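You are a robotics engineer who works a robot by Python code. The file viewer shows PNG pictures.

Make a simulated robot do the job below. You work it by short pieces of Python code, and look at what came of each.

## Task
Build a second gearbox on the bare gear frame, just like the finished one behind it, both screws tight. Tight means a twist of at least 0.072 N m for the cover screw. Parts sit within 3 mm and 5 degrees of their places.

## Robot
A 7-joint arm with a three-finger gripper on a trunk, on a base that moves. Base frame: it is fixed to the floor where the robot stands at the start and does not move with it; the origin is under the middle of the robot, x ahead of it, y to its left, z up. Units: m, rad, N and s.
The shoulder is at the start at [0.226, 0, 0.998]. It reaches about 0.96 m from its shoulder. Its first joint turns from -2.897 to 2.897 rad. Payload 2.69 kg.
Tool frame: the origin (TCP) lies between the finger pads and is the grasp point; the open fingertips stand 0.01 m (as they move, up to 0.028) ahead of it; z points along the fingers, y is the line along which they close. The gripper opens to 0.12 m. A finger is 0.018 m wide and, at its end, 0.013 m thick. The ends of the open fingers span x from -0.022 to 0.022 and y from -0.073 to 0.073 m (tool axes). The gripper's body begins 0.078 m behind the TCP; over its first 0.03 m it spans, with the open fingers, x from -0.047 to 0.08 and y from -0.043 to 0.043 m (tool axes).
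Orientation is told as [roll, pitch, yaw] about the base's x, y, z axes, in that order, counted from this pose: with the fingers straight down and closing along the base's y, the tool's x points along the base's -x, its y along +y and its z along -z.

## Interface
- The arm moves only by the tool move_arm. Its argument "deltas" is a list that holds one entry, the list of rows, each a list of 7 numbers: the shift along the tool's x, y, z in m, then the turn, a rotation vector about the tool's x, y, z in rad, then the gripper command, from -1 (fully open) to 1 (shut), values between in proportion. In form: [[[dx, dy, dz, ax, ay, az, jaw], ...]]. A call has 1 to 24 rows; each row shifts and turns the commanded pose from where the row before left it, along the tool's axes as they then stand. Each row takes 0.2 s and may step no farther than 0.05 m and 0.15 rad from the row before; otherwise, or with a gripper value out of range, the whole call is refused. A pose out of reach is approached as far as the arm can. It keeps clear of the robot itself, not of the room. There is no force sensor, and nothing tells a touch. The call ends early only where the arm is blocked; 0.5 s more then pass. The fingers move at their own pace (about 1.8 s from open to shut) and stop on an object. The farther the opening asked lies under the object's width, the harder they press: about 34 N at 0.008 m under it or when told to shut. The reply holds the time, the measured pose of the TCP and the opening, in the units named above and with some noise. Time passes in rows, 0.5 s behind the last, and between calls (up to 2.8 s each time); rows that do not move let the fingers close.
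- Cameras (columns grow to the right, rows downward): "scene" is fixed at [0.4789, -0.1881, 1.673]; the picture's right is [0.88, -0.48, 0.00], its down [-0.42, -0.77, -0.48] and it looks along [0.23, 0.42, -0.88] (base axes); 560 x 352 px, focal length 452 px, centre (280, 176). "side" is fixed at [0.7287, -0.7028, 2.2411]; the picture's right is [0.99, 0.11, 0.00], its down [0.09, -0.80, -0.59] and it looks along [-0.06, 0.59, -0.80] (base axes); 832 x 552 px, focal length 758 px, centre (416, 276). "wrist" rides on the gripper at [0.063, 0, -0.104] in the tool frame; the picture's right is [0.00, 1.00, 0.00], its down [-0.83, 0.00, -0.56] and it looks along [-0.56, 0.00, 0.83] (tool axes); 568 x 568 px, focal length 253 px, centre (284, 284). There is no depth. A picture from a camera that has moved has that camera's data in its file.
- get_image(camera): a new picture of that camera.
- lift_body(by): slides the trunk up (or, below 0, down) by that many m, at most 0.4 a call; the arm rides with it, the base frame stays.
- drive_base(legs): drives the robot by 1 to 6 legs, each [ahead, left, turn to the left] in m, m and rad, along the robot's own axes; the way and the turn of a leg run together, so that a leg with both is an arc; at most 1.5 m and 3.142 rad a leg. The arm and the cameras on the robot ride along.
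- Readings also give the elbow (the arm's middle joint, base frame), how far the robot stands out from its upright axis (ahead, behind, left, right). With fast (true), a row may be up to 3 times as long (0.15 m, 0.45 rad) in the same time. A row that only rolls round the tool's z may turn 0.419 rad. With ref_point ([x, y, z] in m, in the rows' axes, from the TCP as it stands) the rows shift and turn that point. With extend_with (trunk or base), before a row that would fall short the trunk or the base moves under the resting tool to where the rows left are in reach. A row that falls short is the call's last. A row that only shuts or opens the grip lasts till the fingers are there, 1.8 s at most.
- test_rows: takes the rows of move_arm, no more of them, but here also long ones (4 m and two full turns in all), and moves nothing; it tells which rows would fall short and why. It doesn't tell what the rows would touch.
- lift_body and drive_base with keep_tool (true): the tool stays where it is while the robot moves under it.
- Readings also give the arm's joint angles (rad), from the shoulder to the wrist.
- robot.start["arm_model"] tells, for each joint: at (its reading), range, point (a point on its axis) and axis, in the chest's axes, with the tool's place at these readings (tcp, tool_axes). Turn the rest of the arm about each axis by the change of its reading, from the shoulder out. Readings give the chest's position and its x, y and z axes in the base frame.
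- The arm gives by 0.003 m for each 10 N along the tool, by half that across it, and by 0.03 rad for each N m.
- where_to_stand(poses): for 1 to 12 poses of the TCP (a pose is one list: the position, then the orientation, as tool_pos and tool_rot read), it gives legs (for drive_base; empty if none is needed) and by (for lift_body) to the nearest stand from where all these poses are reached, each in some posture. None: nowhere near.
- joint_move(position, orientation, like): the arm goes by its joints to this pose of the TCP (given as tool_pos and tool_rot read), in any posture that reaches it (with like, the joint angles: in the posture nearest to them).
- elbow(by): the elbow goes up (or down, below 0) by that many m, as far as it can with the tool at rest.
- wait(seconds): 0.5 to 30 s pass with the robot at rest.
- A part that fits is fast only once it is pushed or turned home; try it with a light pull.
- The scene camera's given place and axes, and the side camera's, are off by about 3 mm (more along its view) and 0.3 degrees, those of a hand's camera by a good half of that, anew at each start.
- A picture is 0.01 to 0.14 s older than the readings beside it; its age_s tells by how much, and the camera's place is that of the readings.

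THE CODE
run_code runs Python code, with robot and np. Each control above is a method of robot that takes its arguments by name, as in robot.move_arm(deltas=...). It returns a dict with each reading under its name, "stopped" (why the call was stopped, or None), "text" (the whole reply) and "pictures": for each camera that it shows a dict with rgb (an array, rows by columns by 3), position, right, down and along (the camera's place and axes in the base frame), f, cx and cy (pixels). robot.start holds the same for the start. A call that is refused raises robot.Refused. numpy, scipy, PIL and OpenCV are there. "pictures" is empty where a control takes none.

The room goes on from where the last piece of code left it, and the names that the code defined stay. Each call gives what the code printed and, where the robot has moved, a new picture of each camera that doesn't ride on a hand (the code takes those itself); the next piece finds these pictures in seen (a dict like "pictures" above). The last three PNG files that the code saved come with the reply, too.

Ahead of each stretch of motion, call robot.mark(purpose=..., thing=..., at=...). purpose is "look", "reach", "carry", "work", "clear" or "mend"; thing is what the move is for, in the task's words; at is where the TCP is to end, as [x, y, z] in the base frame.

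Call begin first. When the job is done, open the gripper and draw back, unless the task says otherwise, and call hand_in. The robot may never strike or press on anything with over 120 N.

Request:
begin()

```text
The code runs in /workdir/runs/start0.
t: 0.0
tool_pos: [0.4751, 0.1798, 1.1174]
tool_rot: [0.0, 0.0, 0.0]
opening: 0.1199
joint angles: [0.524, 2.025, -0.817, 1.923, -0.812, 2.011, -1.382]
elbow: [0.5097, -0.1362, 1.1785]
trunk travel left (down, up): [-0.575, 0.038]
robot x, y, heading: [-0.0025, -0.0014, 0.002]
stands out: [0.581, 0.306, 0.306, 0.306]
chest position: [0.1263, 0.001, 0.9967]
chest axes: [[1.0, 0.0, 0.0], [0.0, 1.0, 0.0], [0.0, 0.0, 1.0]]
at 0 s; pictures: scene, side
```

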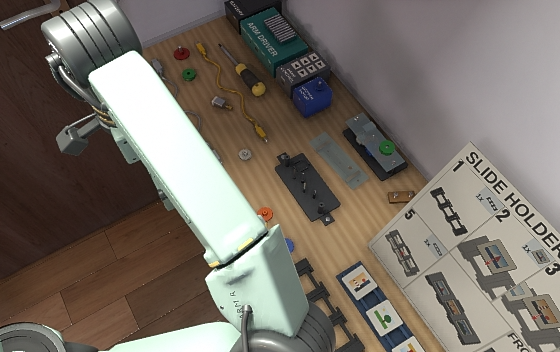

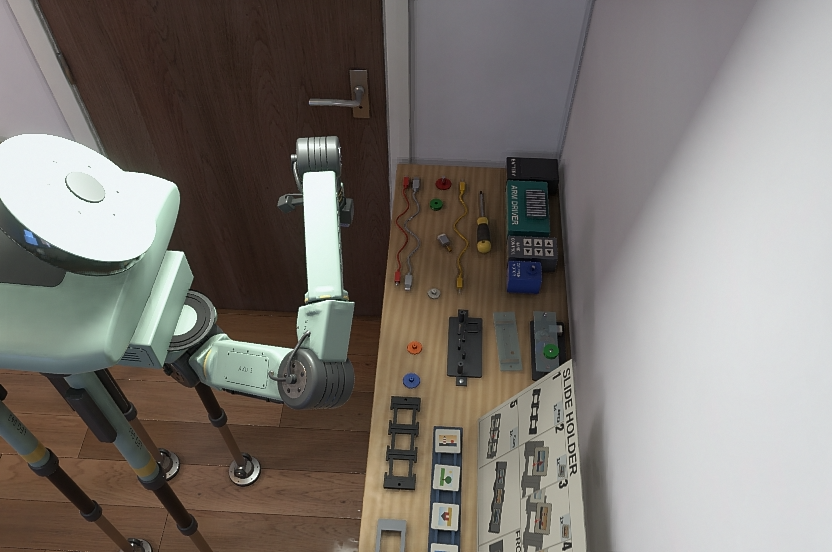

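```python
from PIL import Image
import json
s=robot.start
print(s.keys())
print(s['text'])
print(s['arm_model'])
for k,p in s['pictures'].items():
    print(k,{a:b for a,b in p.items() if a!='rgb'})
def save(p,name,box=None,sc=1):
    im=Image.fromarray(np.asarray(p['rgb']).astype(np.uint8))
    if box: im=im.crop(box)
    if sc!=1: im=im.resize((int(im.width*sc),int(im.height*sc)),Image.BICUBIC)
    im.save(name)
save(s['pictures']['scene'],'sc.png',(150,20,450,290),4)
save(s['pictures']['side'],'sd.png',(380,150,590,410),5)
w=robot.get_image(camera='wrist')
print(w.keys())
w=w['pictures']['wrist']
print({a:b for a,b in w.items() if a!='rgb'})
save(w,'w.png',None,2)
```

```text
dict_keys(['stopped', 'text', 't', 'tool_pos', 'tool_rot', 'opening', 'joint angles', 'elbow', 'trunk travel left (down, up)', 'robot x, y, heading', 'stands out', 'chest position', 'chest axes', 'pictures', 'arm_model'])
t: 0.0
tool_pos: [0.4751, 0.1798, 1.1174]
tool_rot: [0.0, 0.0, 0.0]
opening: 0.1199
joint angles: [0.524, 2.025, -0.817, 1.923, -0.812, 2.011, -1.382]
elbow: [0.5097, -0.1362, 1.1785]
trunk travel left (down, up): [-0.575, 0.038]
robot x, y, heading: [-0.0025, -0.0014, 0.002]
stands out: [0.581, 0.306, 0.306, 0.306]
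chest position: [0.1263, 0.001, 0.9967]
chest axes: [[1.0, 0.0, 0.0], [0.0, 1.0, 0.0], [0.0, 0.0, 1.0]]
{'at': [0.5243, 2.02406, -0.81769, 1.92388, -0.81088, 2.00992, -1.38248], 'range': [[-2.86234, 2.86234], [-1.15192, 2.16421], [-2.56563, 2.56563], [0.03491, 2.56563], [-2.86234, 2.86234], [-2.00713, 2.00713], [-3.00197, 3.00197]], 'point': [[0.1, 0.0, 0.1], [0.1, 0.0, 0.0], [0.1841, -0.0486, 0.0473], [0.3839, -0.1345, 0.1793], [0.3914, -0.0374, 0.2503], [0.3499, 0.1802, 0.3545], [0.3499, 0.1802, 0.2845]], 'axis': [[0.0, 0.0, -1.0], [-0.5006, -0.8657, 0.0], [0.7782, -0.4501, 0.4379], [-0.619, -0.4321, 0.6559], [-0.1697, 0.8889, 0.4255], [-0.9823, -0.1875, -0.0001], [0.0001, 0.0003, -1.0]], 'slides': [False, False, False, False, False, False, False], 'tcp': [0.3499, 0.1803, 0.1191], 'tool_axes': [[-1.0, -0.0004, -0.0001], [-0.0004, 1.0, 0.0003], [0.0001, 0.0003, -1.0]]}
scene {'position': array([ 0.4789, -0.1881,  1.673 ]), 'right': array([ 0.8769, -0.4807,  0.    ]), 'down': array([-0.4208, -0.7676, -0.4835]), 'along': array([ 0.2324,  0.424 , -0.8754]), 'f': 451.9, 'cx': 280.0, 'cy': 176.0, 'age_s': 0.107}
wrist {'position': array([0.4125, 0.18  , 1.2207]), 'right': array([-0.0045,  1.    ,  0.0014]), 'down': array([0.8309, 0.0029, 0.5565]), 'along': array([ 0.5564,  0.0037, -0.8309]), 'f': 253.2, 'cx': 284.0, 'cy': 284.0, 'age_s': 0.024}
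side {'position': array([ 0.7287, -0.7028,  2.2411]), 'right': array([0.9944, 0.1057, 0.    ]), 'down': array([ 0.0851, -0.7999, -0.5941]), 'along': array([-0.0628,  0.5907, -0.8044]), 'f': 758.3, 'cx': 416.0, 'cy': 276.0, 'age_s': 0.062}
dict_keys(['stopped', 'text', 'taken', 'pictures'])
{'position': array([0.4125, 0.18  , 1.2207]), 'right': array([-0.0045,  1.    ,  0.0014]), 'down': array([0.8309, 0.0029, 0.5565]), 'along': array([ 0.5564,  0.0037, -0.8309]), 'f': 253.2, 'cx': 284.0, 'cy': 284.0, 'age_s': 0.024}
at 0 s; pictures: sc.png, sd.png, w.png
```

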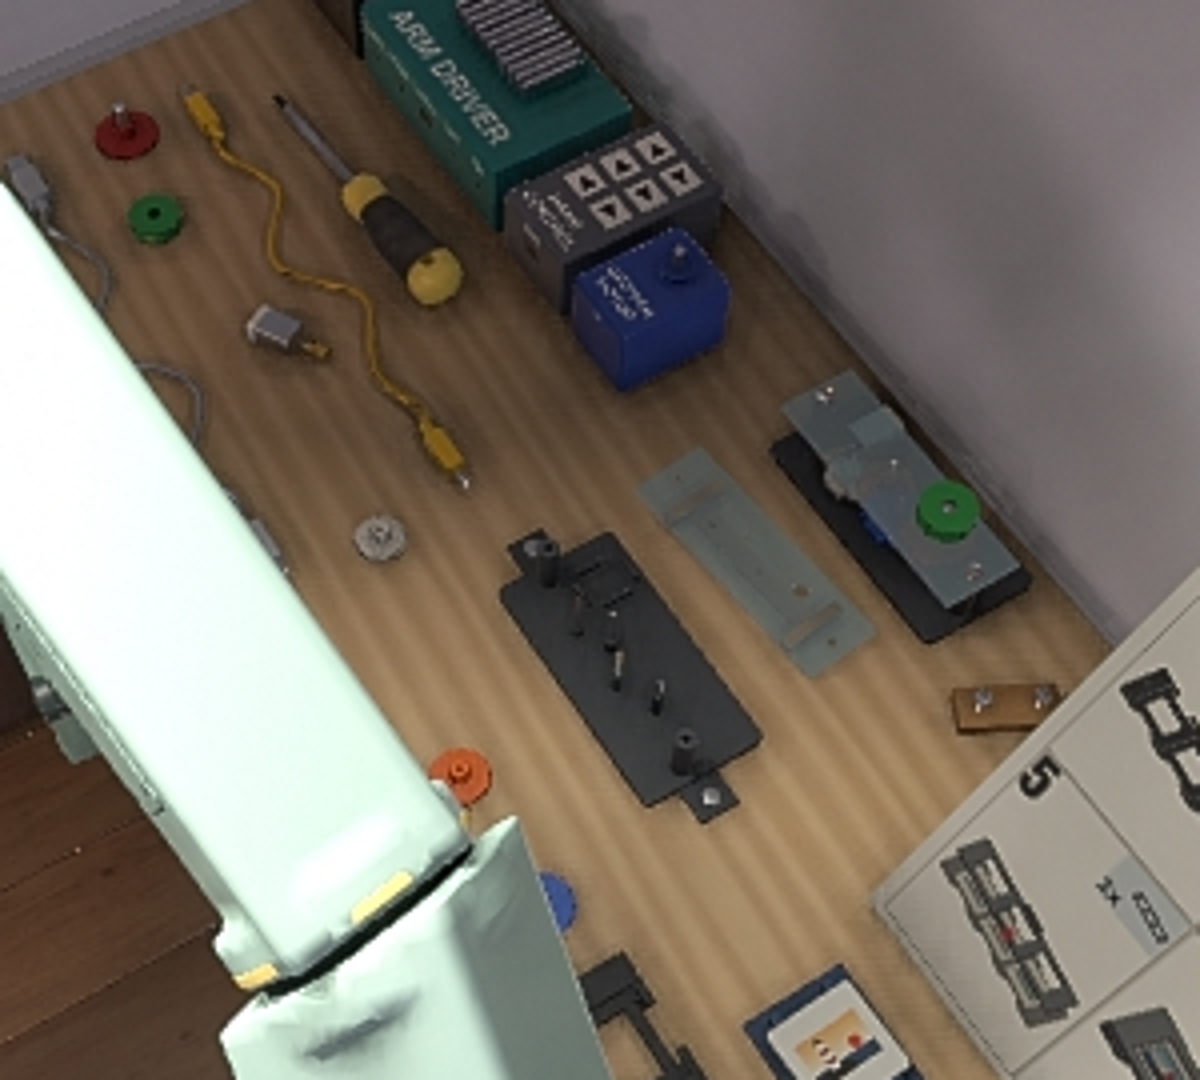

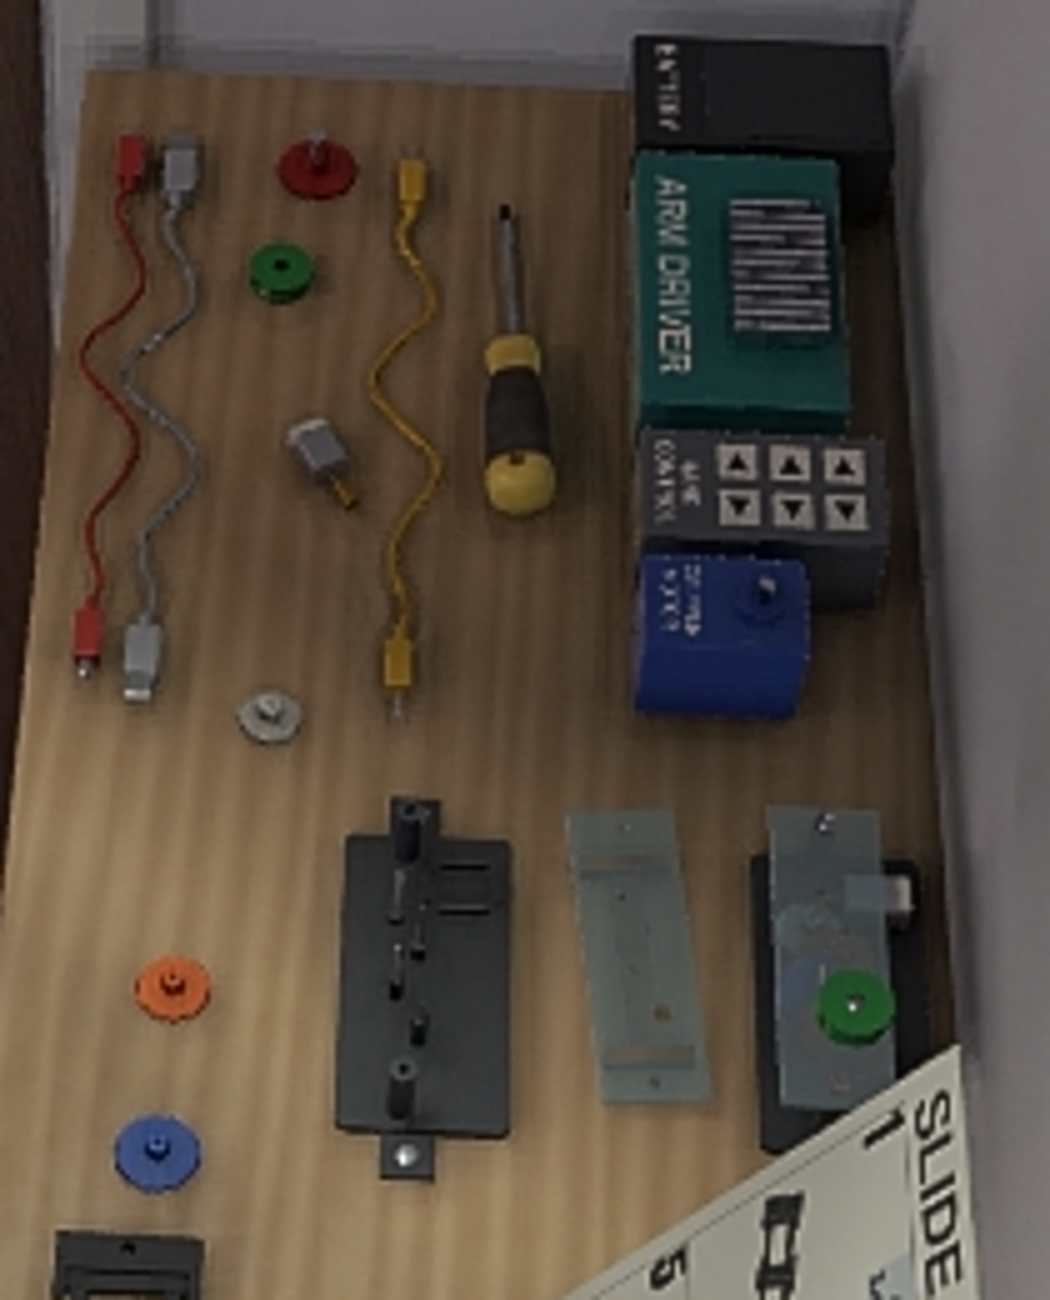

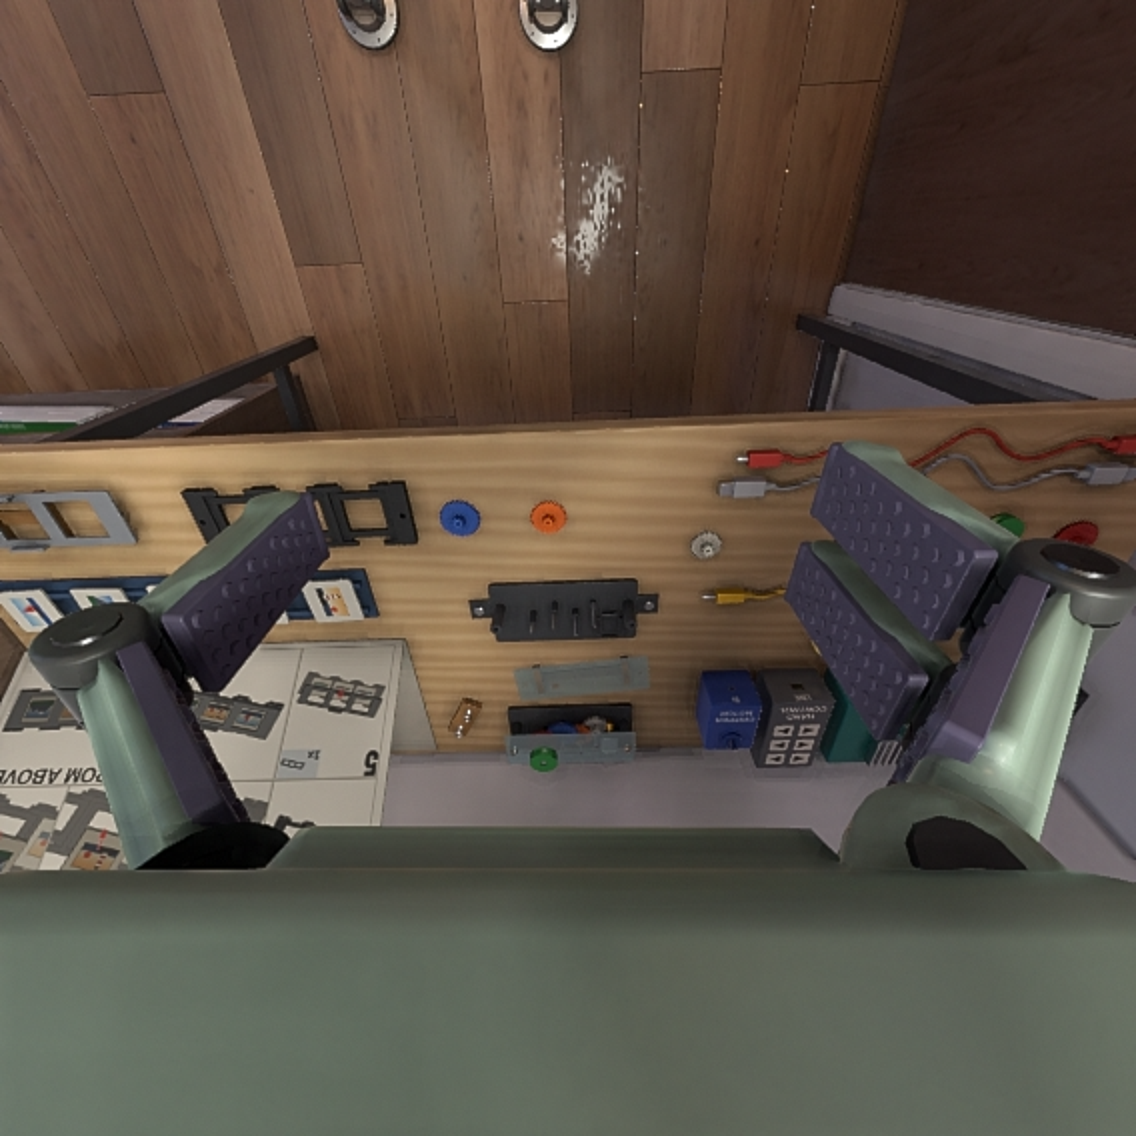

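```python
import cv2
from scipy.spatial.transform import Rotation as Rot
def grab(cam,n=6):
    ps=[robot.get_image(camera=cam)['pictures'][cam] for i in range(n)]
    p=dict(ps[-1]); p['rgb']=np.mean([np.asarray(q['rgb']).astype(float) for q in ps],0)
    for k in ['position','right','down','along']:
        p[k]=np.mean([q[k] for q in ps],0)
    return p
def save(p,name,box=None,sc=1,gam=1.0,rot=0,grid=0):
    a=np.asarray(p['rgb']).astype(float)
    a=255*(np.clip(a,0,255)/255)**gam
    im=Image.fromarray(a.astype(np.uint8))
    if box: im=im.crop(box)
    if sc!=1: im=im.resize((int(im.width*sc),int(im.height*sc)),Image.LANCZOS)
    if rot: im=im.rotate(rot,expand=True)
    im.save(name)
S0=grab('scene');D0=grab('side');W0=grab('wrist')
print(np.abs(S0['rgb']-s['pictures']['scene']['rgb']).mean())
save(W0,'w.png',(210,240,370,400),7,0.7)
save(S0,'sc.png',(265,100,425,235),7,0.6)
save(D0,'sd.png',(435,295,575,395),8,0.6)
```

```text
0.6634743078102452
at 0 s; pictures: w.png, sc.png, sd.png
```

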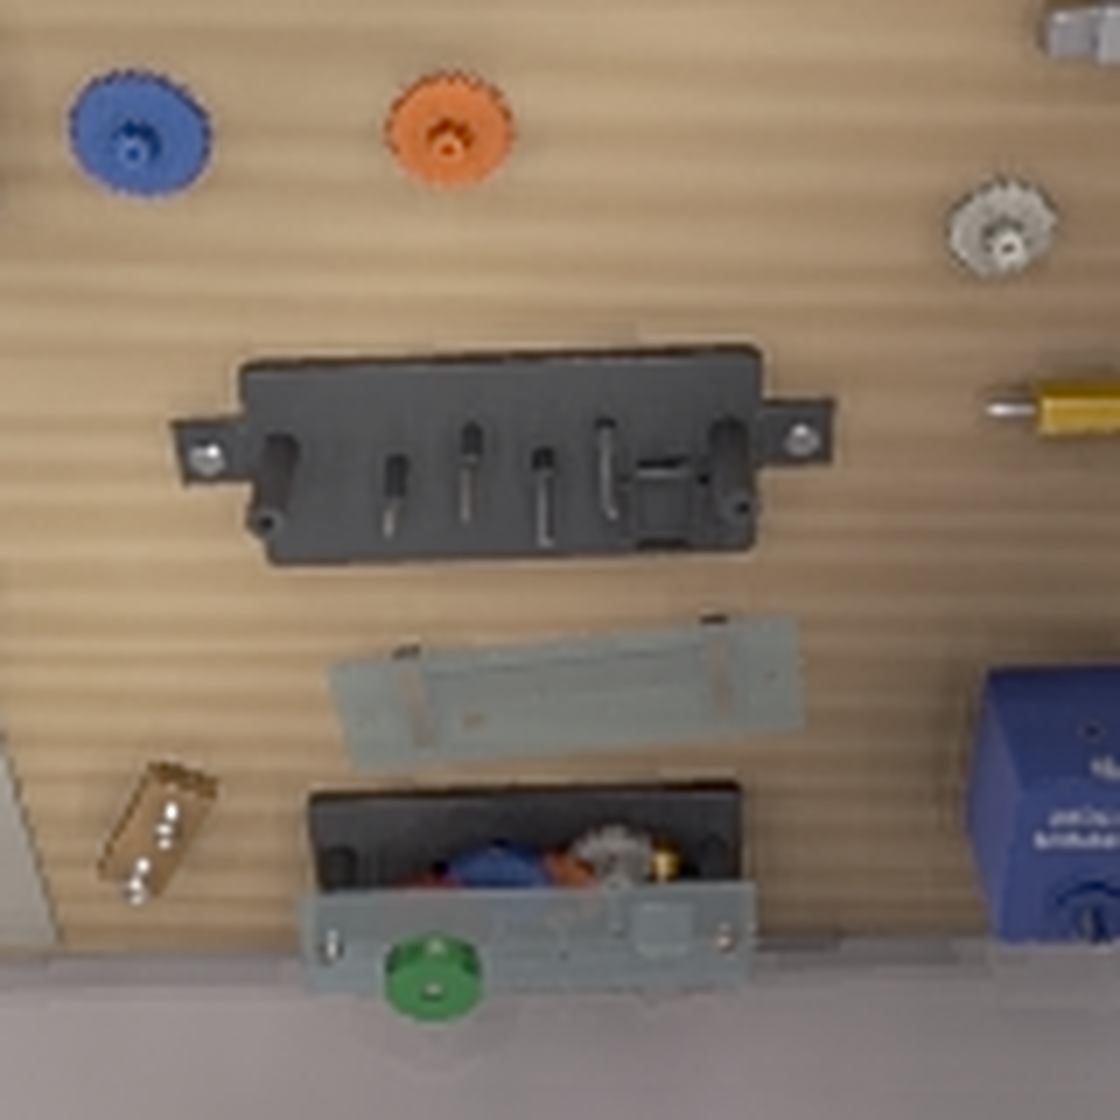

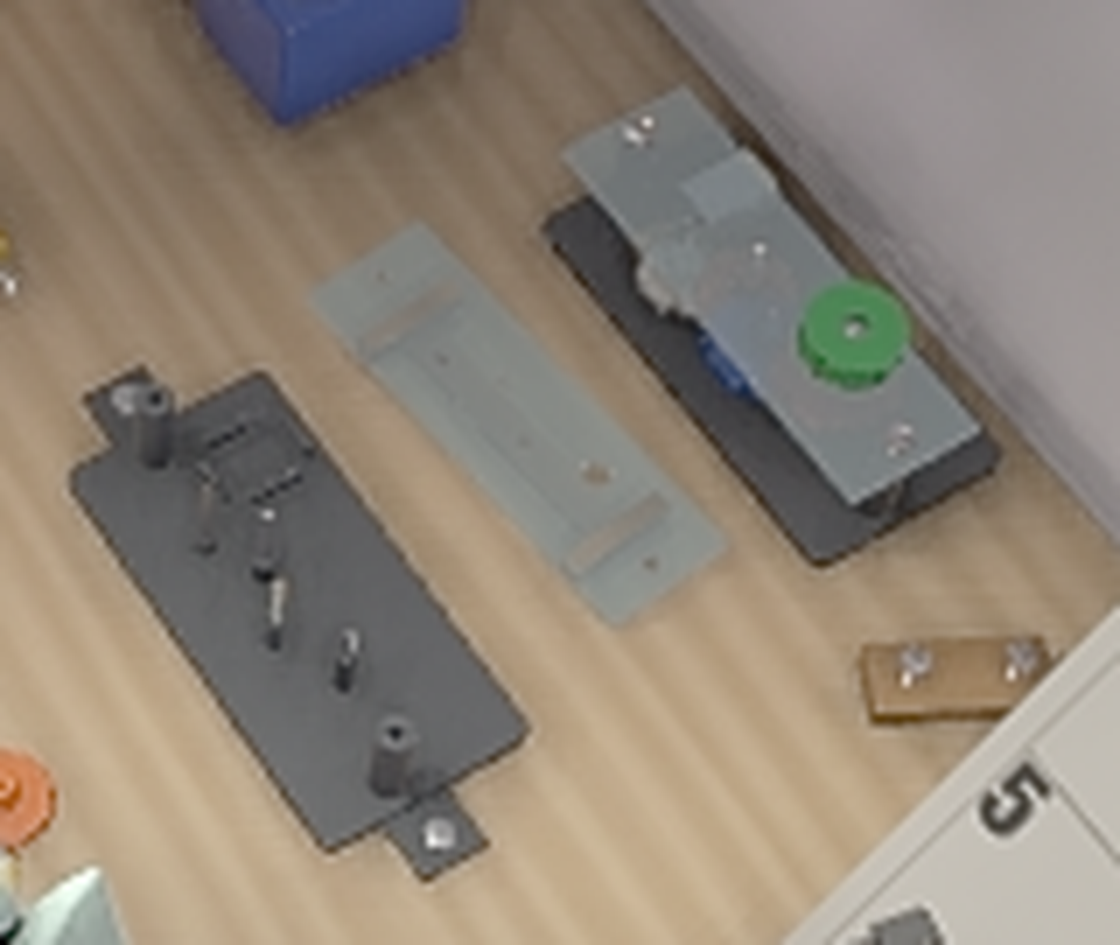

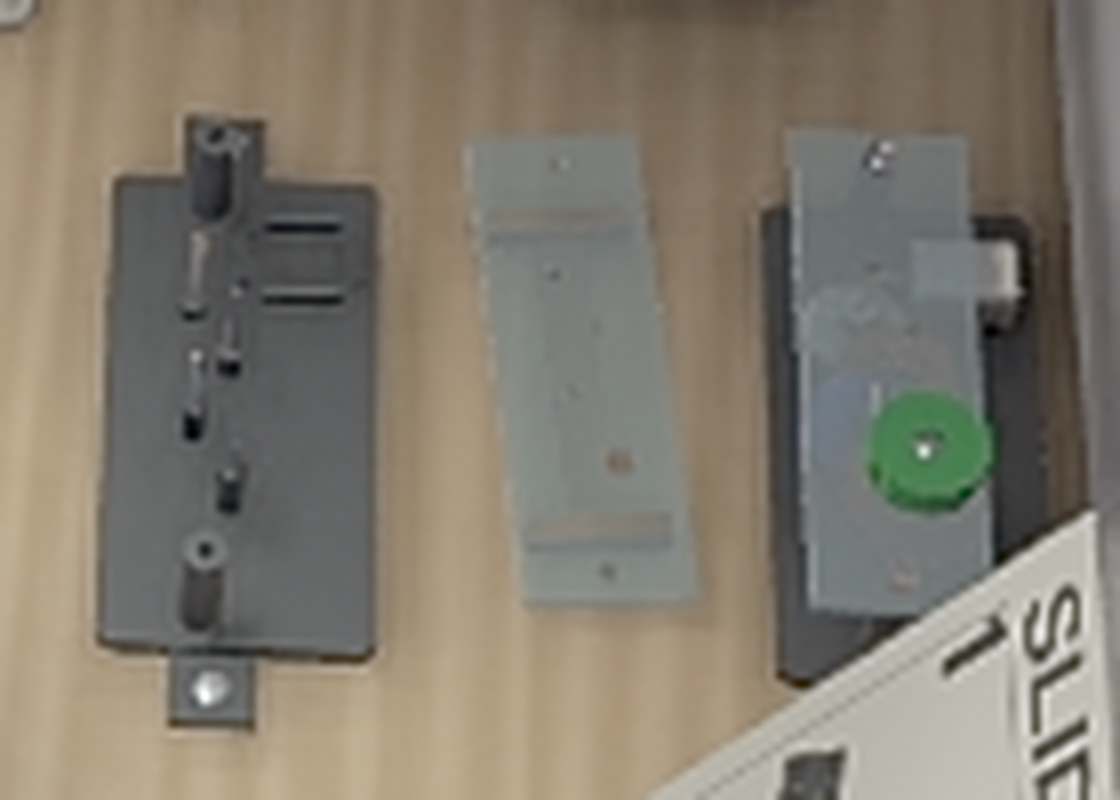

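```python
def ray(p,u,v):
    d=p['along']+p['right']*(u-p['cx'])/p['f']+p['down']*(v-p['cy'])/p['f']
    return np.array(p['position']),d/np.linalg.norm(d)
def proj(p,X):
    d=np.asarray(X)-p['position']
    z=d@p['along']
    return np.stack([p['cx']+p['f']*(d@p['right'])/z,p['cy']+p['f']*(d@p['down'])/z],-1)
def tri(obs):
    A=np.zeros((3,3));b=np.zeros(3)
    for p,u,v in obs:
        o,d=ray(p,u,v);M=np.eye(3)-np.outer(d,d);A+=M;b+=M@o
    X=np.linalg.solve(A,b)
    return X,[np.round(proj(p,X)-[u,v],2).tolist() for p,u,v in obs]
def onz(p,u,v,z):
    o,d=ray(p,u,v);return o+d*(z-o[2])/d[2]
np.set_printoptions(precision=4,suppress=True,linewidth=160)
w=lambda x,y:(W0,210+x/7,240+y/7)
c=lambda x,y:(S0,265+x/7,100+y/7)
d=lambda x,y:(D0,435+x/8,295+y/8)
pts={'boltR':[w(207,457),c(438,832),d(209,687)],
'postR':[w(266,522),c(396,733),d(205,550)],
'postL':[w(739,506),c(155,399),d(215,135)],
'coverhole':[w(473,720),c(596,473),d(620,461)],
'coverR':[w(364,720),c(651,564),d(608,571)],
'coverL':[w(771,675),c(381,275),d(558,163)],
'pulley':[w(433,989),c(855,326),d(925,447)],
'mscrewL':[w(724,940),c(640,129),d(879,156)],
'mscrewR':[w(332,945),c(900,438),d(904,573)],
'tabR1':[w(172,421),c(426,880),d(168,727)],
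'screw1':[w(168,828),c(914,664)],
'screw2':[w(137,888),c(1020,660)],
}
for k,o in pts.items(): print(k,*tri(o))
save(W0,'w.png',(330,190,568,400),5,0.7)
save(S0,'sc.png',(160,30,300,170),8,0.6)
save(D0,'sd.png',(410,165,510,305),8,0.6)
```

```text
boltR [0.7441 0.0897 0.8059] [[0.22, -0.03], [0.09, 2.6], [1.21, -1.99]]
postR [0.7396 0.1114 0.8402] [[0.11, -0.13], [0.16, 2.36], [1.1, -1.92]]
postL [0.733  0.2435 0.8409] [[-0.07, -0.04], [0.02, 2.3], [1.07, -1.97]]
coverhole [0.8503 0.1682 0.8113] [[0.21, 0.07], [0.2, 2.45], [0.95, -1.99]]
coverR [0.8476 0.1324 0.813 ] [[0.15, -0.19], [0.5, 2.2], [0.81, -2.03]]
coverL [0.8298 0.2645 0.8108] [[0.12, 0.08], [0.18, 2.34], [0.88, -1.98]]
pulley [0.9272 0.1542 0.8576] [[-0.18, -0.16], [0.09, 2.61], [1.27, -2.53]]
mscrewL [0.9152 0.2517 0.8483] [[0.18, 0.21], [0.19, 2.78], [0.97, -2.29]]
mscrewR [0.9229 0.1207 0.8449] [[0.2, 0.24], [-0.07, 2.36], [1.0, -1.72]]
tabR1 [0.7343 0.0796 0.801 ] [[0.24, -0.06], [0.13, 2.75], [1.3, -2.12]]
screw1 [0.8947 0.0659 0.821 ] [[0.68, 0.78], [-0.22, 1.14]]
screw2 [0.9233 0.0518 0.8224] [[0.46, 0.52], [-0.15, 0.79]]
at 0 s; pictures: w.png, sc.png, sd.png
```

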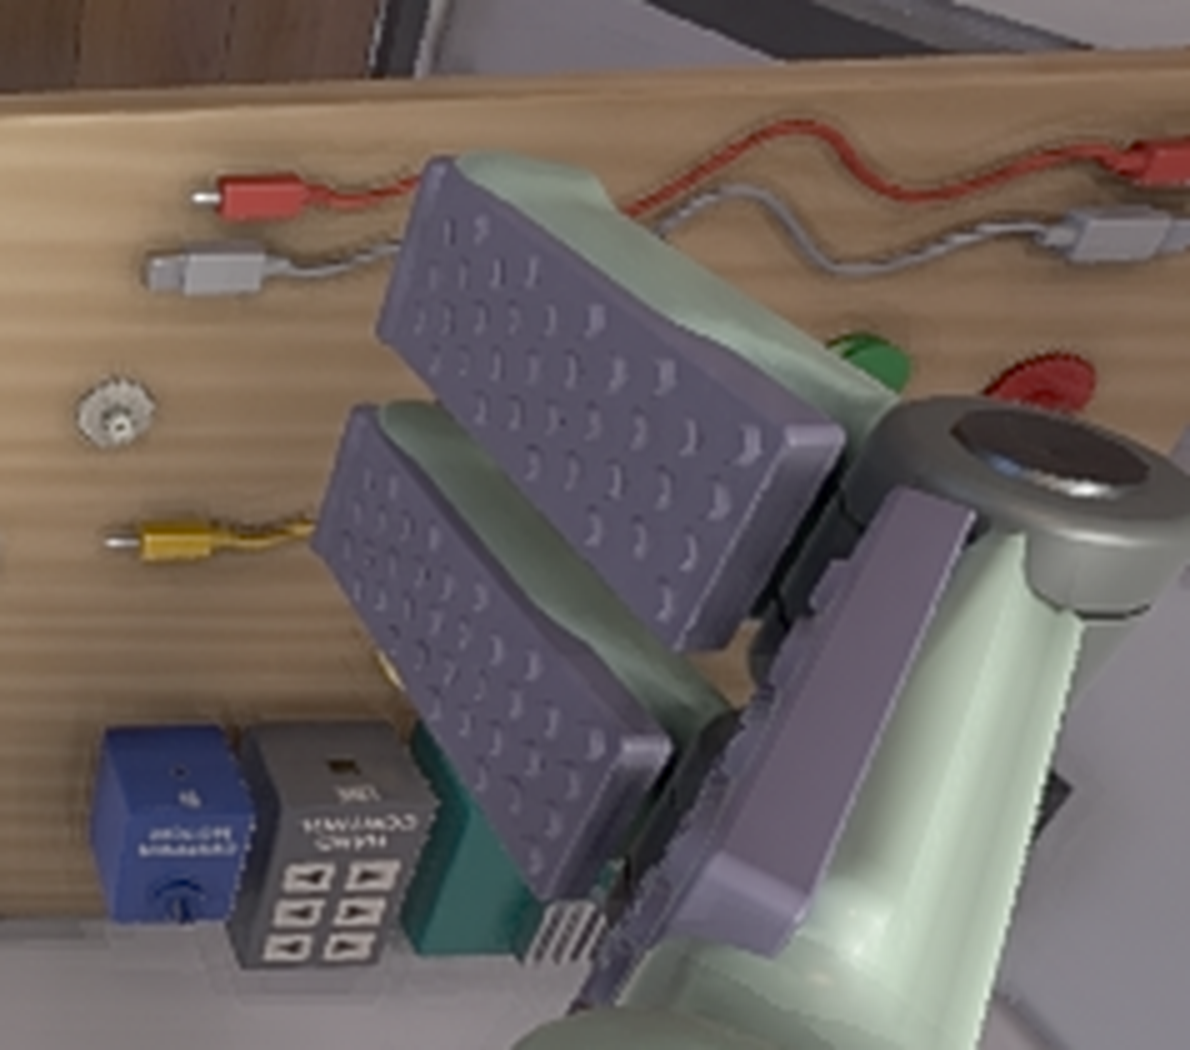

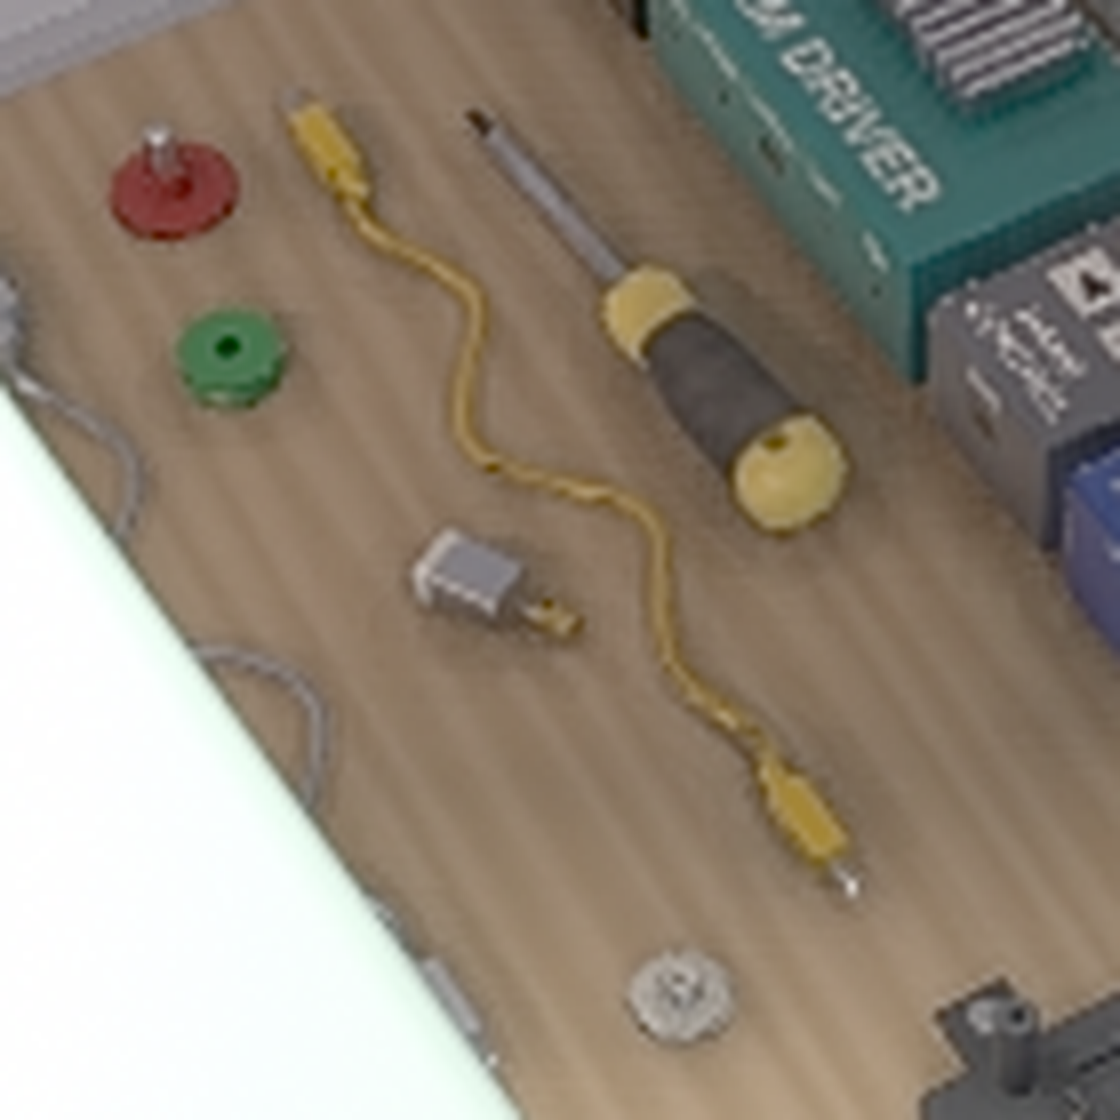

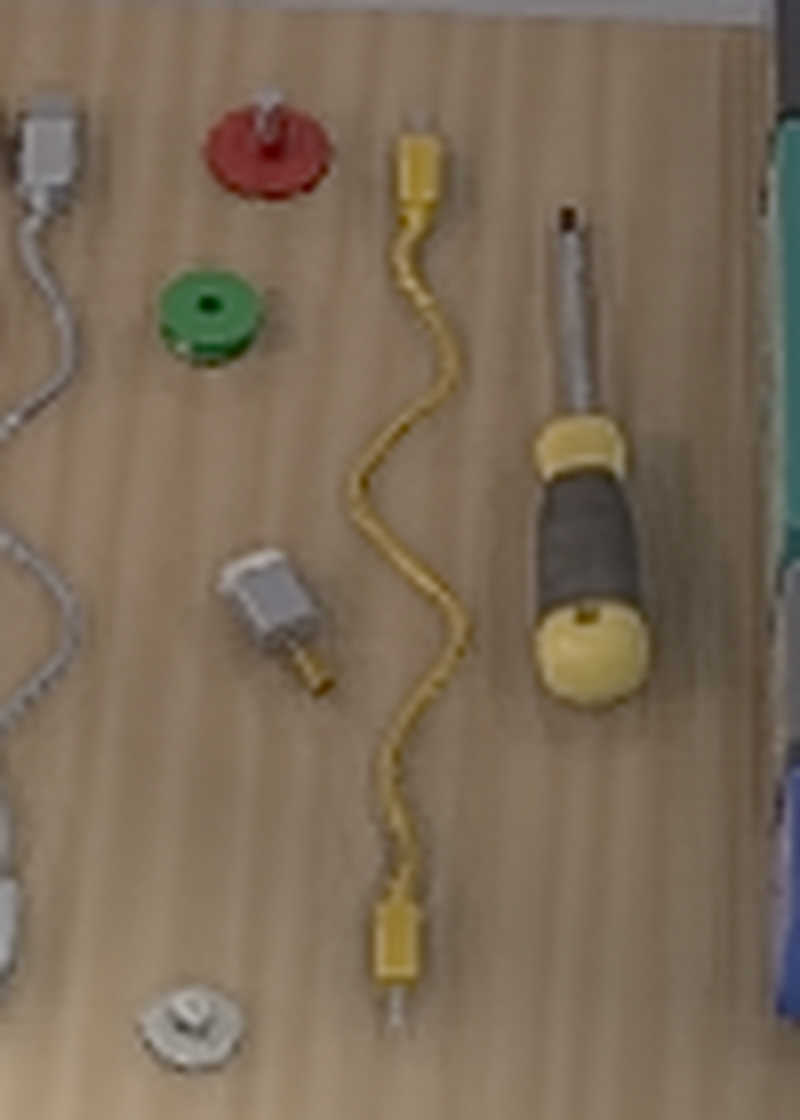

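```python
c2=lambda x,y:(S0,160+x/8,30+y/8)
d2=lambda x,y:(D0,410+x/8,165+y/8)
# pixel corrections of the fixed cameras from the shared points
def fix(o):
    p,u,v=o
    if p is S0: return (p,u+0.15,v+2.45)
    if p is D0: return (p,u+1.05,v-2.05)
    return o
P2={'white':[w(1007,246),c2(679,986),d2(194,1007)],
'redtop':[c2(157,137),d2(268,99)],
'pulley':[c2(228,346),d2(210,304)],
'sdtip':[c2(470,113),d2(567,208)],
'sdhole':[c2(774,442),d2(587,613)],
'wormend':[c2(576,627),d2(325,688)],
'motorc':[c2(478,566),d2(272,592)],
'pin1top':[w(612,516),c(209,480),d(201,235)],
'pin2top':[w(546,543),c(267,513),d(238,290)],
'pin3top':[w(465,519),c(278,580),d(198,357)],
'pin4top':[w(389,533),c(351,635),d(233,440)],
'pin1':[w(604,425),c(205,545),d(192,310)],
'pin2':[w(543,457),c(264,573),d(229,368)],
'pin3':[w(472,432),c(273,640),d(193,430)],
'pin4':[w(398,463),c(343,685),d(229,505)],
'orange':[w(449,145),(S0,150+461/4,20+768/4),(D0,380+172/5,150+980/5)],
'blue':[w(134,152),(D0,380+157/5,150+1144/5)],
'board_bl':[(W0,405/2,641/2),(S0,368.5,246),(D0,478,419)],
'board_tl':[(S0,472,142),(D0,571.5,359)],
}
for k,o in P2.items(): print(k,*tri([fix(a) for a in o]))
for nm,pp in dict(cap=d2(248,562),bodyfront=d2(292,622),wormend=d2(325,688),sdend=d2(593,690),sdneck=d2(580,415)).items(): print(nm,onz(*fix(pp),0.812))
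for nm,pp in dict(a=d(268,228),b=d(342,228),c=d(265,300),e=d(342,300)).items(): print(nm,onz(*fix(pp),0.808))
save(D0,'sd.png',(330,300,630,552),4,0.8)
```

```text
white [0.665  0.3138 0.8117] [[-0.29, -0.31], [0.04, -0.79], [-0.23, 0.4]]
redtop [0.6571 0.6651 0.8254] [[0.05, 0.1], [-0.02, -0.07]]
pulley [0.6456 0.5882 0.8107] [[0.01, 0.04], [-0.01, -0.01]]
sdtip [0.7558 0.6494 0.8021] [[0.02, 0.06], [-0.01, -0.02]]
sdhole [0.7702 0.4583 0.8301] [[-0.04, -0.11], [-0.03, 0.15]]
wormend [0.6939 0.4406 0.8072] [[0.04, 0.21], [0.05, -0.16]]
motorc [0.6753 0.4662 0.8193] [[0.03, 0.15], [0.03, -0.11]]
pin1top [0.7318 0.2075 0.8462] [[-0.21, -0.23], [0.01, 0.08], [0.18, -0.25]]
pin2top [0.7422 0.1899 0.8459] [[0.04, -0.11], [0.21, -0.23], [-0.23, 0.14]]
pin3top [0.7331 0.1676 0.8466] [[0.15, -0.04], [0.26, 0.16], [-0.13, -0.11]]
pin4top [0.7445 0.1456 0.8399] [[0.02, 0.1], [-0.17, -0.24], [-0.08, 0.36]]
pin1 [0.731  0.2072 0.8068] [[-0.07, 0.0], [-0.17, -0.03], [0.1, 0.09]]
pin2 [0.7424 0.1894 0.8073] [[-0.07, -0.11], [0.02, -0.02], [0.04, -0.04]]
pin3 [0.7336 0.1684 0.8067] [[-0.01, -0.09], [0.09, -0.15], [-0.1, 0.08]]
pin4 [0.7451 0.1458 0.8063] [[-0.22, -0.3], [0.1, -0.48], [-0.09, 0.14]]
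orange [0.6362 0.1635 0.8104] [[0.01, 0.15], [-0.33, 0.46], [0.35, -0.15]]
blue [0.6378 0.0807 0.811 ] [[-0.01, -0.05], [0.02, 0.03]]
board_bl [0.7856 0.0029 0.8061] [[-0.85, -0.33], [-0.8, -1.29], [0.41, 0.73]]
board_tl [0.9329 0.0075 1.0712] [[-0.03, -0.18], [-0.06, 0.2]]
cap [0.6667 0.4827 0.812 ]
bodyfront [0.682  0.4606 0.812 ]
wormend [0.6939 0.4362 0.812 ]
sdend [0.7741 0.4439 0.812 ]
sdneck [0.7644 0.5528 0.812 ]
a [0.7501 0.2359 0.808 ]
b [0.7708 0.2381 0.808 ]
c [0.7508 0.2119 0.808 ]
e [0.7721 0.2142 0.808 ]
at 0 s; pictures: sd.png
```

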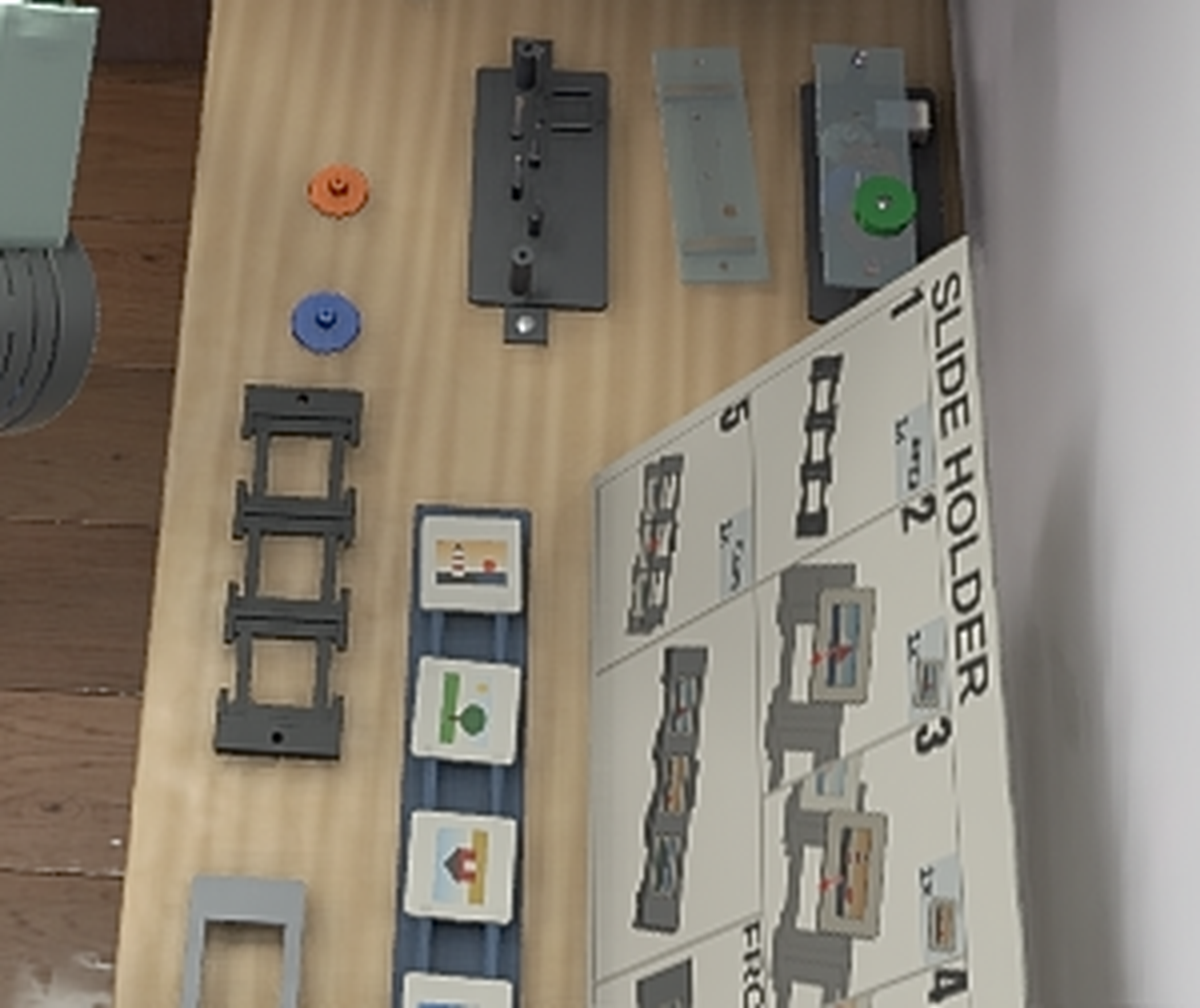

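```python
from scipy.spatial.transform import Slerp
R0=np.diag([-1.,1,-1])
def RR(roll=0,pitch=0,yaw=0): return Rot.from_euler('xyz',[roll,pitch,yaw]).as_matrix()@R0
def Ry(deg): return RR(0,0,np.radians(deg))
def rpy(R): return Rot.from_matrix(R@R0.T).as_euler('xyz')
def jaw(op): return float(np.clip(1-2*op/0.12,-1,1))
AM=s['arm_model']
def fk(q,chest=None,full=False):
    chest=np.array(last['chest position']) if chest is None else chest
    p=np.array(AM['tcp']);R=np.array(AM['tool_axes']).T
    pts=[np.array(x) for x in AM['point']]
    for i in range(6,-1,-1):
        a=np.array(AM['axis'][i]);a/=np.linalg.norm(a);M=Rot.from_rotvec(a*(q[i]-AM['at'][i])).as_matrix();o=np.array(AM['point'][i])
        p=M@(p-o)+o;R=M@R
        for j in range(i+1,7): pts[j]=M@(pts[j]-o)+o
    return (p+chest,R,[x+chest for x in pts]) if full else (p+chest,R)
last=s
cmd=dict(p=np.array(s['tool_pos']),R=RR(*s['tool_rot']),op=0.12)
def mkrows(path,start=None):
    st=start or cmd
    p,R=st['p'].copy(),st['R'].copy();rows=[]
    for (p2,R2,op) in path:
        rows.append([*(R.T@(p2-p)),*Rot.from_matrix(R.T@R2).as_rotvec(),jaw(op)]);p,R=p2,R2
    return [[float(x) for x in r] for r in rows]
def line(p2,R2=None,op=None,v=0.04,wv=0.14,n=None,start=None):
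    st=start or cmd
    p2=np.array(p2,float);R2=st['R'] if R2 is None else R2;op=st['op'] if op is None else op
    rv=Rot.from_matrix(R2@st['R'].T).as_rotvec()
    n=n or max(1,int(np.ceil(max(np.linalg.norm(p2-st['p'])/v,np.linalg.norm(rv)/wv))))
    return [(st['p']+(p2-st['p'])*t,Rot.from_rotvec(rv*t).as_matrix()@st['R'],op) for t in np.arange(1,n+1)/n]
def endof(path): return dict(p=path[-1][0],R=path[-1][1],op=path[-1][2])
def curve(ps,R2=None,op=None,v=0.04,wv=0.14,rv=None,start=None,tr=(0,1)):
    # Bezier through control points, turn spread over the share tr of the way
    st=start or cmd
    P=np.array([st['p']]+[np.array(x,float) for x in ps]);R2=st['R'] if R2 is None else R2;op=st['op'] if op is None else op
    if rv is None: rv=Rot.from_matrix(R2@st['R'].T).as_rotvec()
    rv=np.array(rv,float)
    from math import comb
    T=np.linspace(0,1,2001);k=len(P)-1
    B=sum(comb(k,i)*(T**i*(1-T)**(k-i))[:,None]*P[i] for i in range(k+1))
    L=np.r_[0,np.cumsum(np.linalg.norm(np.diff(B,axis=0),axis=1))]
    f=np.clip((L/max(L[-1],1e-9)-tr[0])/(tr[1]-tr[0]),0,1) if L[-1]>1e-6 else T
    cost=np.r_[0,np.cumsum(np.maximum(np.diff(L)/v,np.diff(f)*np.linalg.norm(rv)/wv))]
    n=max(1,int(np.ceil(cost[-1])));out=[]
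    for j in range(1,n+1):
        x=cost[-1]*j/n
        out.append((np.array([np.interp(x,cost,B[:,a]) for a in range(3)]),Rot.from_rotvec(rv*np.interp(x,cost,f)).as_matrix()@st['R'],op))
    return out
LOG=[]
def show(r):
    pm=np.array(r['tool_pos']);Rm=RR(*r['tool_rot'])
    print('t',r['t'],'pos',pm,'rot',np.round(np.degrees(r['tool_rot']),2),'op',r['opening'],'stop',r['stopped'])
    print('  err mm',np.round((pm-cmd['p'])*1e3,1),'deg',np.round(np.degrees(Rot.from_matrix(Rm@cmd['R'].T).as_rotvec()),2),'q',r['joint angles'],'chest',r['chest position'])
def go(path,quiet=False,**kw):
    global last
    for i in range(0,len(path),24):
        part=path[i:i+24]
        r=robot.move_arm(deltas=[mkrows(part)],**kw);last=r
        cmd.update(endof(part));LOG.append((dict(cmd),{k:v for k,v in r.items() if k!='pictures'}))
        if r['stopped']: print(r['text']);break
    if not quiet: show(r)
    return r
def test(path,start=None):
    r=robot.test_rows(deltas=[mkrows(path,start)]);print(r['text'])
z=np.radians
pa=curve([(0.62,0.2,1.0),(0.675,0.466,0.92)],Ry(-55),0.05)
print(len(pa));test(pa)
test([(np.array([0.675,0.466,0.83]),Ry(-55),0.05),(np.array([0.72,0.35,0.92]),Ry(-120),0.05),(np.array([0.76,0.225,0.84]),Ry(-177),0.05)])
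for P,y in [((0.657,0.665,0.83),0),((0.657,0.665,0.83),-90),((0.92,0.052,0.85),0),((0.92,0.052,0.97),0),((0.92,0.052,0.97),-90)]:
    test([(np.array(P),Ry(y),0.05)])
```

```text
11
every row is in reach
every row is in reach
would fall short: row 1 (row 1: the arm is stretched; short by 0.092 m and 0.0 rad; no clear posture reaches the last pose from here; it does with the base 0.141 m ahead and 0.141 to the left; with extend_with the robot looks for a place from which the rows are in reach)
would fall short: row 1 (row 1: the arm is stretched; short by 0.093 m and 0.262 rad; no clear posture reaches the last pose from here; it does with the base 0.141 m ahead and 0.141 to the left; with extend_with the robot looks for a place from which the rows are in reach)
every row is in reach
would fall short: row 1 (row 1: the arm is stretched; short by 0.004 m and 0.0 rad; no clear posture reaches the last pose from here; it does with the base 0.1 m ahead and 0.0 to the left; it does with the tool turned by [0.0, -0.262, 0.0] rad about the base axes; with extend_with the robot looks for a place from which the rows are in reach)
would fall short: row 1 (row 1: the arm is stretched; short by 0.005 m and 0.017 rad; no clear posture reaches the last pose from here; it does with the base 0.1 m ahead and 0.0 to the left; it does with the tool turned by [0.0, -0.262, 0.0] rad about the base axes; with extend_with the robot looks for a place from which the rows are in reach)
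at 0 s; pictures: scene, side
```

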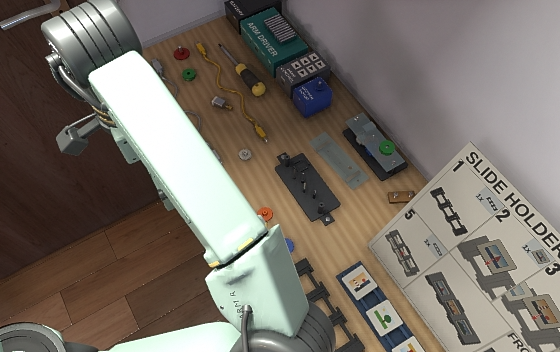

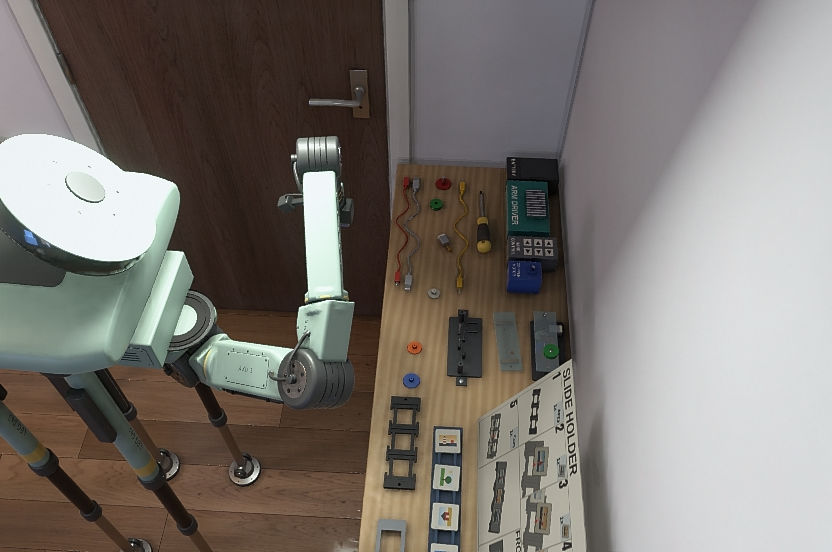

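```python
poses=[[0.657,0.665,0.83,0,0,z(-90)],[0.657,0.665,0.92,0,0,z(-90)],[0.92,0.052,1.0,0,0,0],[0.74,0.18,0.84,0,0,z(90)],[0.74,0.11,1.05,0,0,0],[0.64,0.08,0.83,0,0,0],[0.77,0.49,0.85,z(60),0,0]]
print(robot.where_to_stand(poses=poses)['text'])
# joint 7 estimate for yaw choices from the planned stand
from scipy.optimize import least_squares
lo=np.array(AM['range'])[:,0];hi=np.array(AM['range'])[:,1]
def ik(p,R,q0,chest):
    def f(q):
        pp,Rq=fk(q,chest);return np.r_[(pp-p)*10,Rot.from_matrix(Rq@R.T).as_rotvec()*2,(q-q0)*0.02]
    return least_squares(f,q0).x
ch=np.array(s['chest position'])+[0.09,0.2,0]
q=np.array(s['joint angles'])
for P,y in [((0.565,0.38,1.117),0),((0.62,0.34,1.0),0),((0.665,0.314,0.83),0),((0.731,0.207,0.84),0),((0.675,0.466,0.83),0),((0.657,0.665,0.83),0),((0.64,0.16,0.83),0),((0.64,0.08,0.83),0),((0.9,0.06,0.85),0)]:
    q=ik(np.array(P),Ry(y),q,ch);print(P,np.round(q,2),fk(q,ch,True)[2][3])
```

```text
legs: [[0.225, 0.3, 0.0]]
by: 0.0
(0.565, 0.38, 1.117) [ 0.53  2.02 -0.81  1.92 -0.81  2.01 -1.38] [0.5996 0.0658 1.1764]
(0.62, 0.34, 1.0) [ 0.67  1.78 -0.97  2.13 -1.05  1.93 -1.52] [0.6078 0.0086 1.0907]
(0.665, 0.314, 0.83) [ 0.8   1.55 -1.35  2.25 -1.45  1.75 -1.68] [ 0.5918 -0.0334  0.9957]
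(0.731, 0.207, 0.84) [ 1.01  1.53 -1.33  2.09 -1.48  1.8  -2.06] [ 0.5362 -0.0862  0.9919]
(0.675, 0.466, 0.83) [ 0.35  1.58 -1.4   1.99 -1.49  1.72 -1.5 ] [0.6659 0.1089 1.0077]
(0.657, 0.665, 0.83) [-0.2   1.62 -1.45  1.48 -1.53  1.7  -1.46] [0.6617 0.3062 1.0188]
(0.64, 0.16, 0.83) [ 1.26  1.39 -1.27  2.38 -1.48  1.91 -2.03] [ 0.4582 -0.1271  0.9415]
(0.64, 0.08, 0.83) [ 1.45  1.36 -1.25  2.32 -1.51  1.94 -2.3 ] [ 0.3917 -0.1468  0.932 ]
(0.9, 0.06, 0.85) [ 0.89  1.55 -1.3   1.35 -1.65  1.82 -2.7 ] [ 0.5692 -0.0576  0.9977]
at 0 s; pictures: scene, side
```

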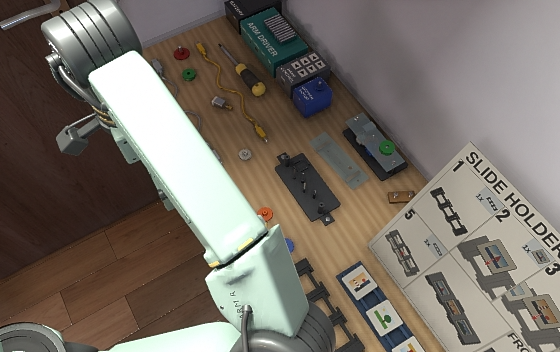

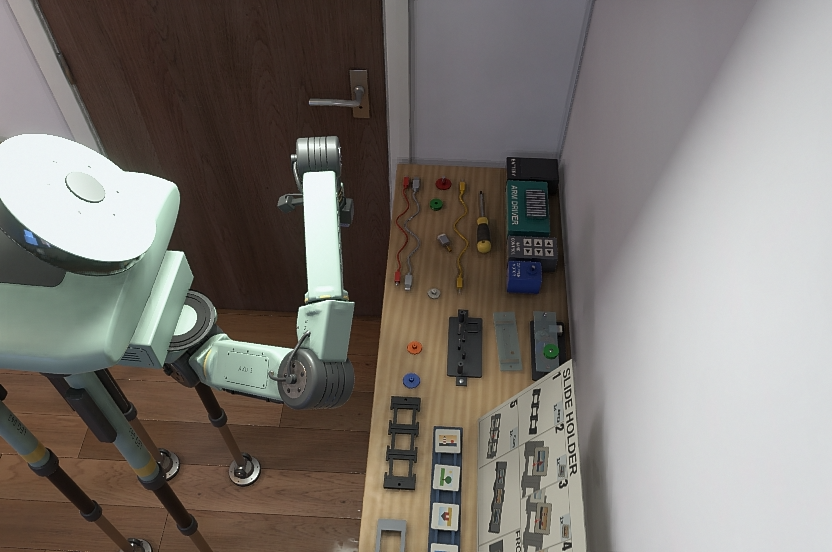

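```python
robot.mark(purpose='reach',thing='motor',at=[0.675,0.466,0.84])
r=robot.drive_base(legs=[[0.11,0.2,0]]);last=r
print(r['text'])
cmd.update(p=np.array(r['tool_pos']),R=RR(*r['tool_rot']))
W1=grab('wrist',3);save(W1,'w.png',None,2,0.8)
print({a:b for a,b in W1.items() if a!='rgb'})
```

```text
t: 2.3
tool_pos: [0.5851, 0.3781, 1.1173]
tool_rot: [0.0, 0.0, 0.002]
opening: 0.1199
joint angles: [0.524, 2.025, -0.819, 1.923, -0.81, 2.011, -1.382]
elbow: [0.6188, 0.0653, 1.1795]
trunk travel left (down, up): [-0.575, 0.038]
robot x, y, heading: [0.1084, 0.1988, -0.0]
stands out: [0.581, 0.306, 0.306, 0.306]
chest position: [0.2352, 0.1974, 0.9992]
chest axes: [[1.0, 0.0014, 0.0003], [-0.0014, 1.0, 0.0003], [-0.0003, -0.0003, 1.0]]
{'position': array([0.521 , 0.3775, 1.2216]), 'right': array([-0.006 ,  1.    , -0.0001]), 'down': array([0.831 , 0.0051, 0.5562]), 'along': array([ 0.5562,  0.0033, -0.831 ]), 'f': 253.2, 'cx': 284.0, 'cy': 284.0, 'age_s': 0.023}
at 2 s; pictures: scene, side, w.png
```

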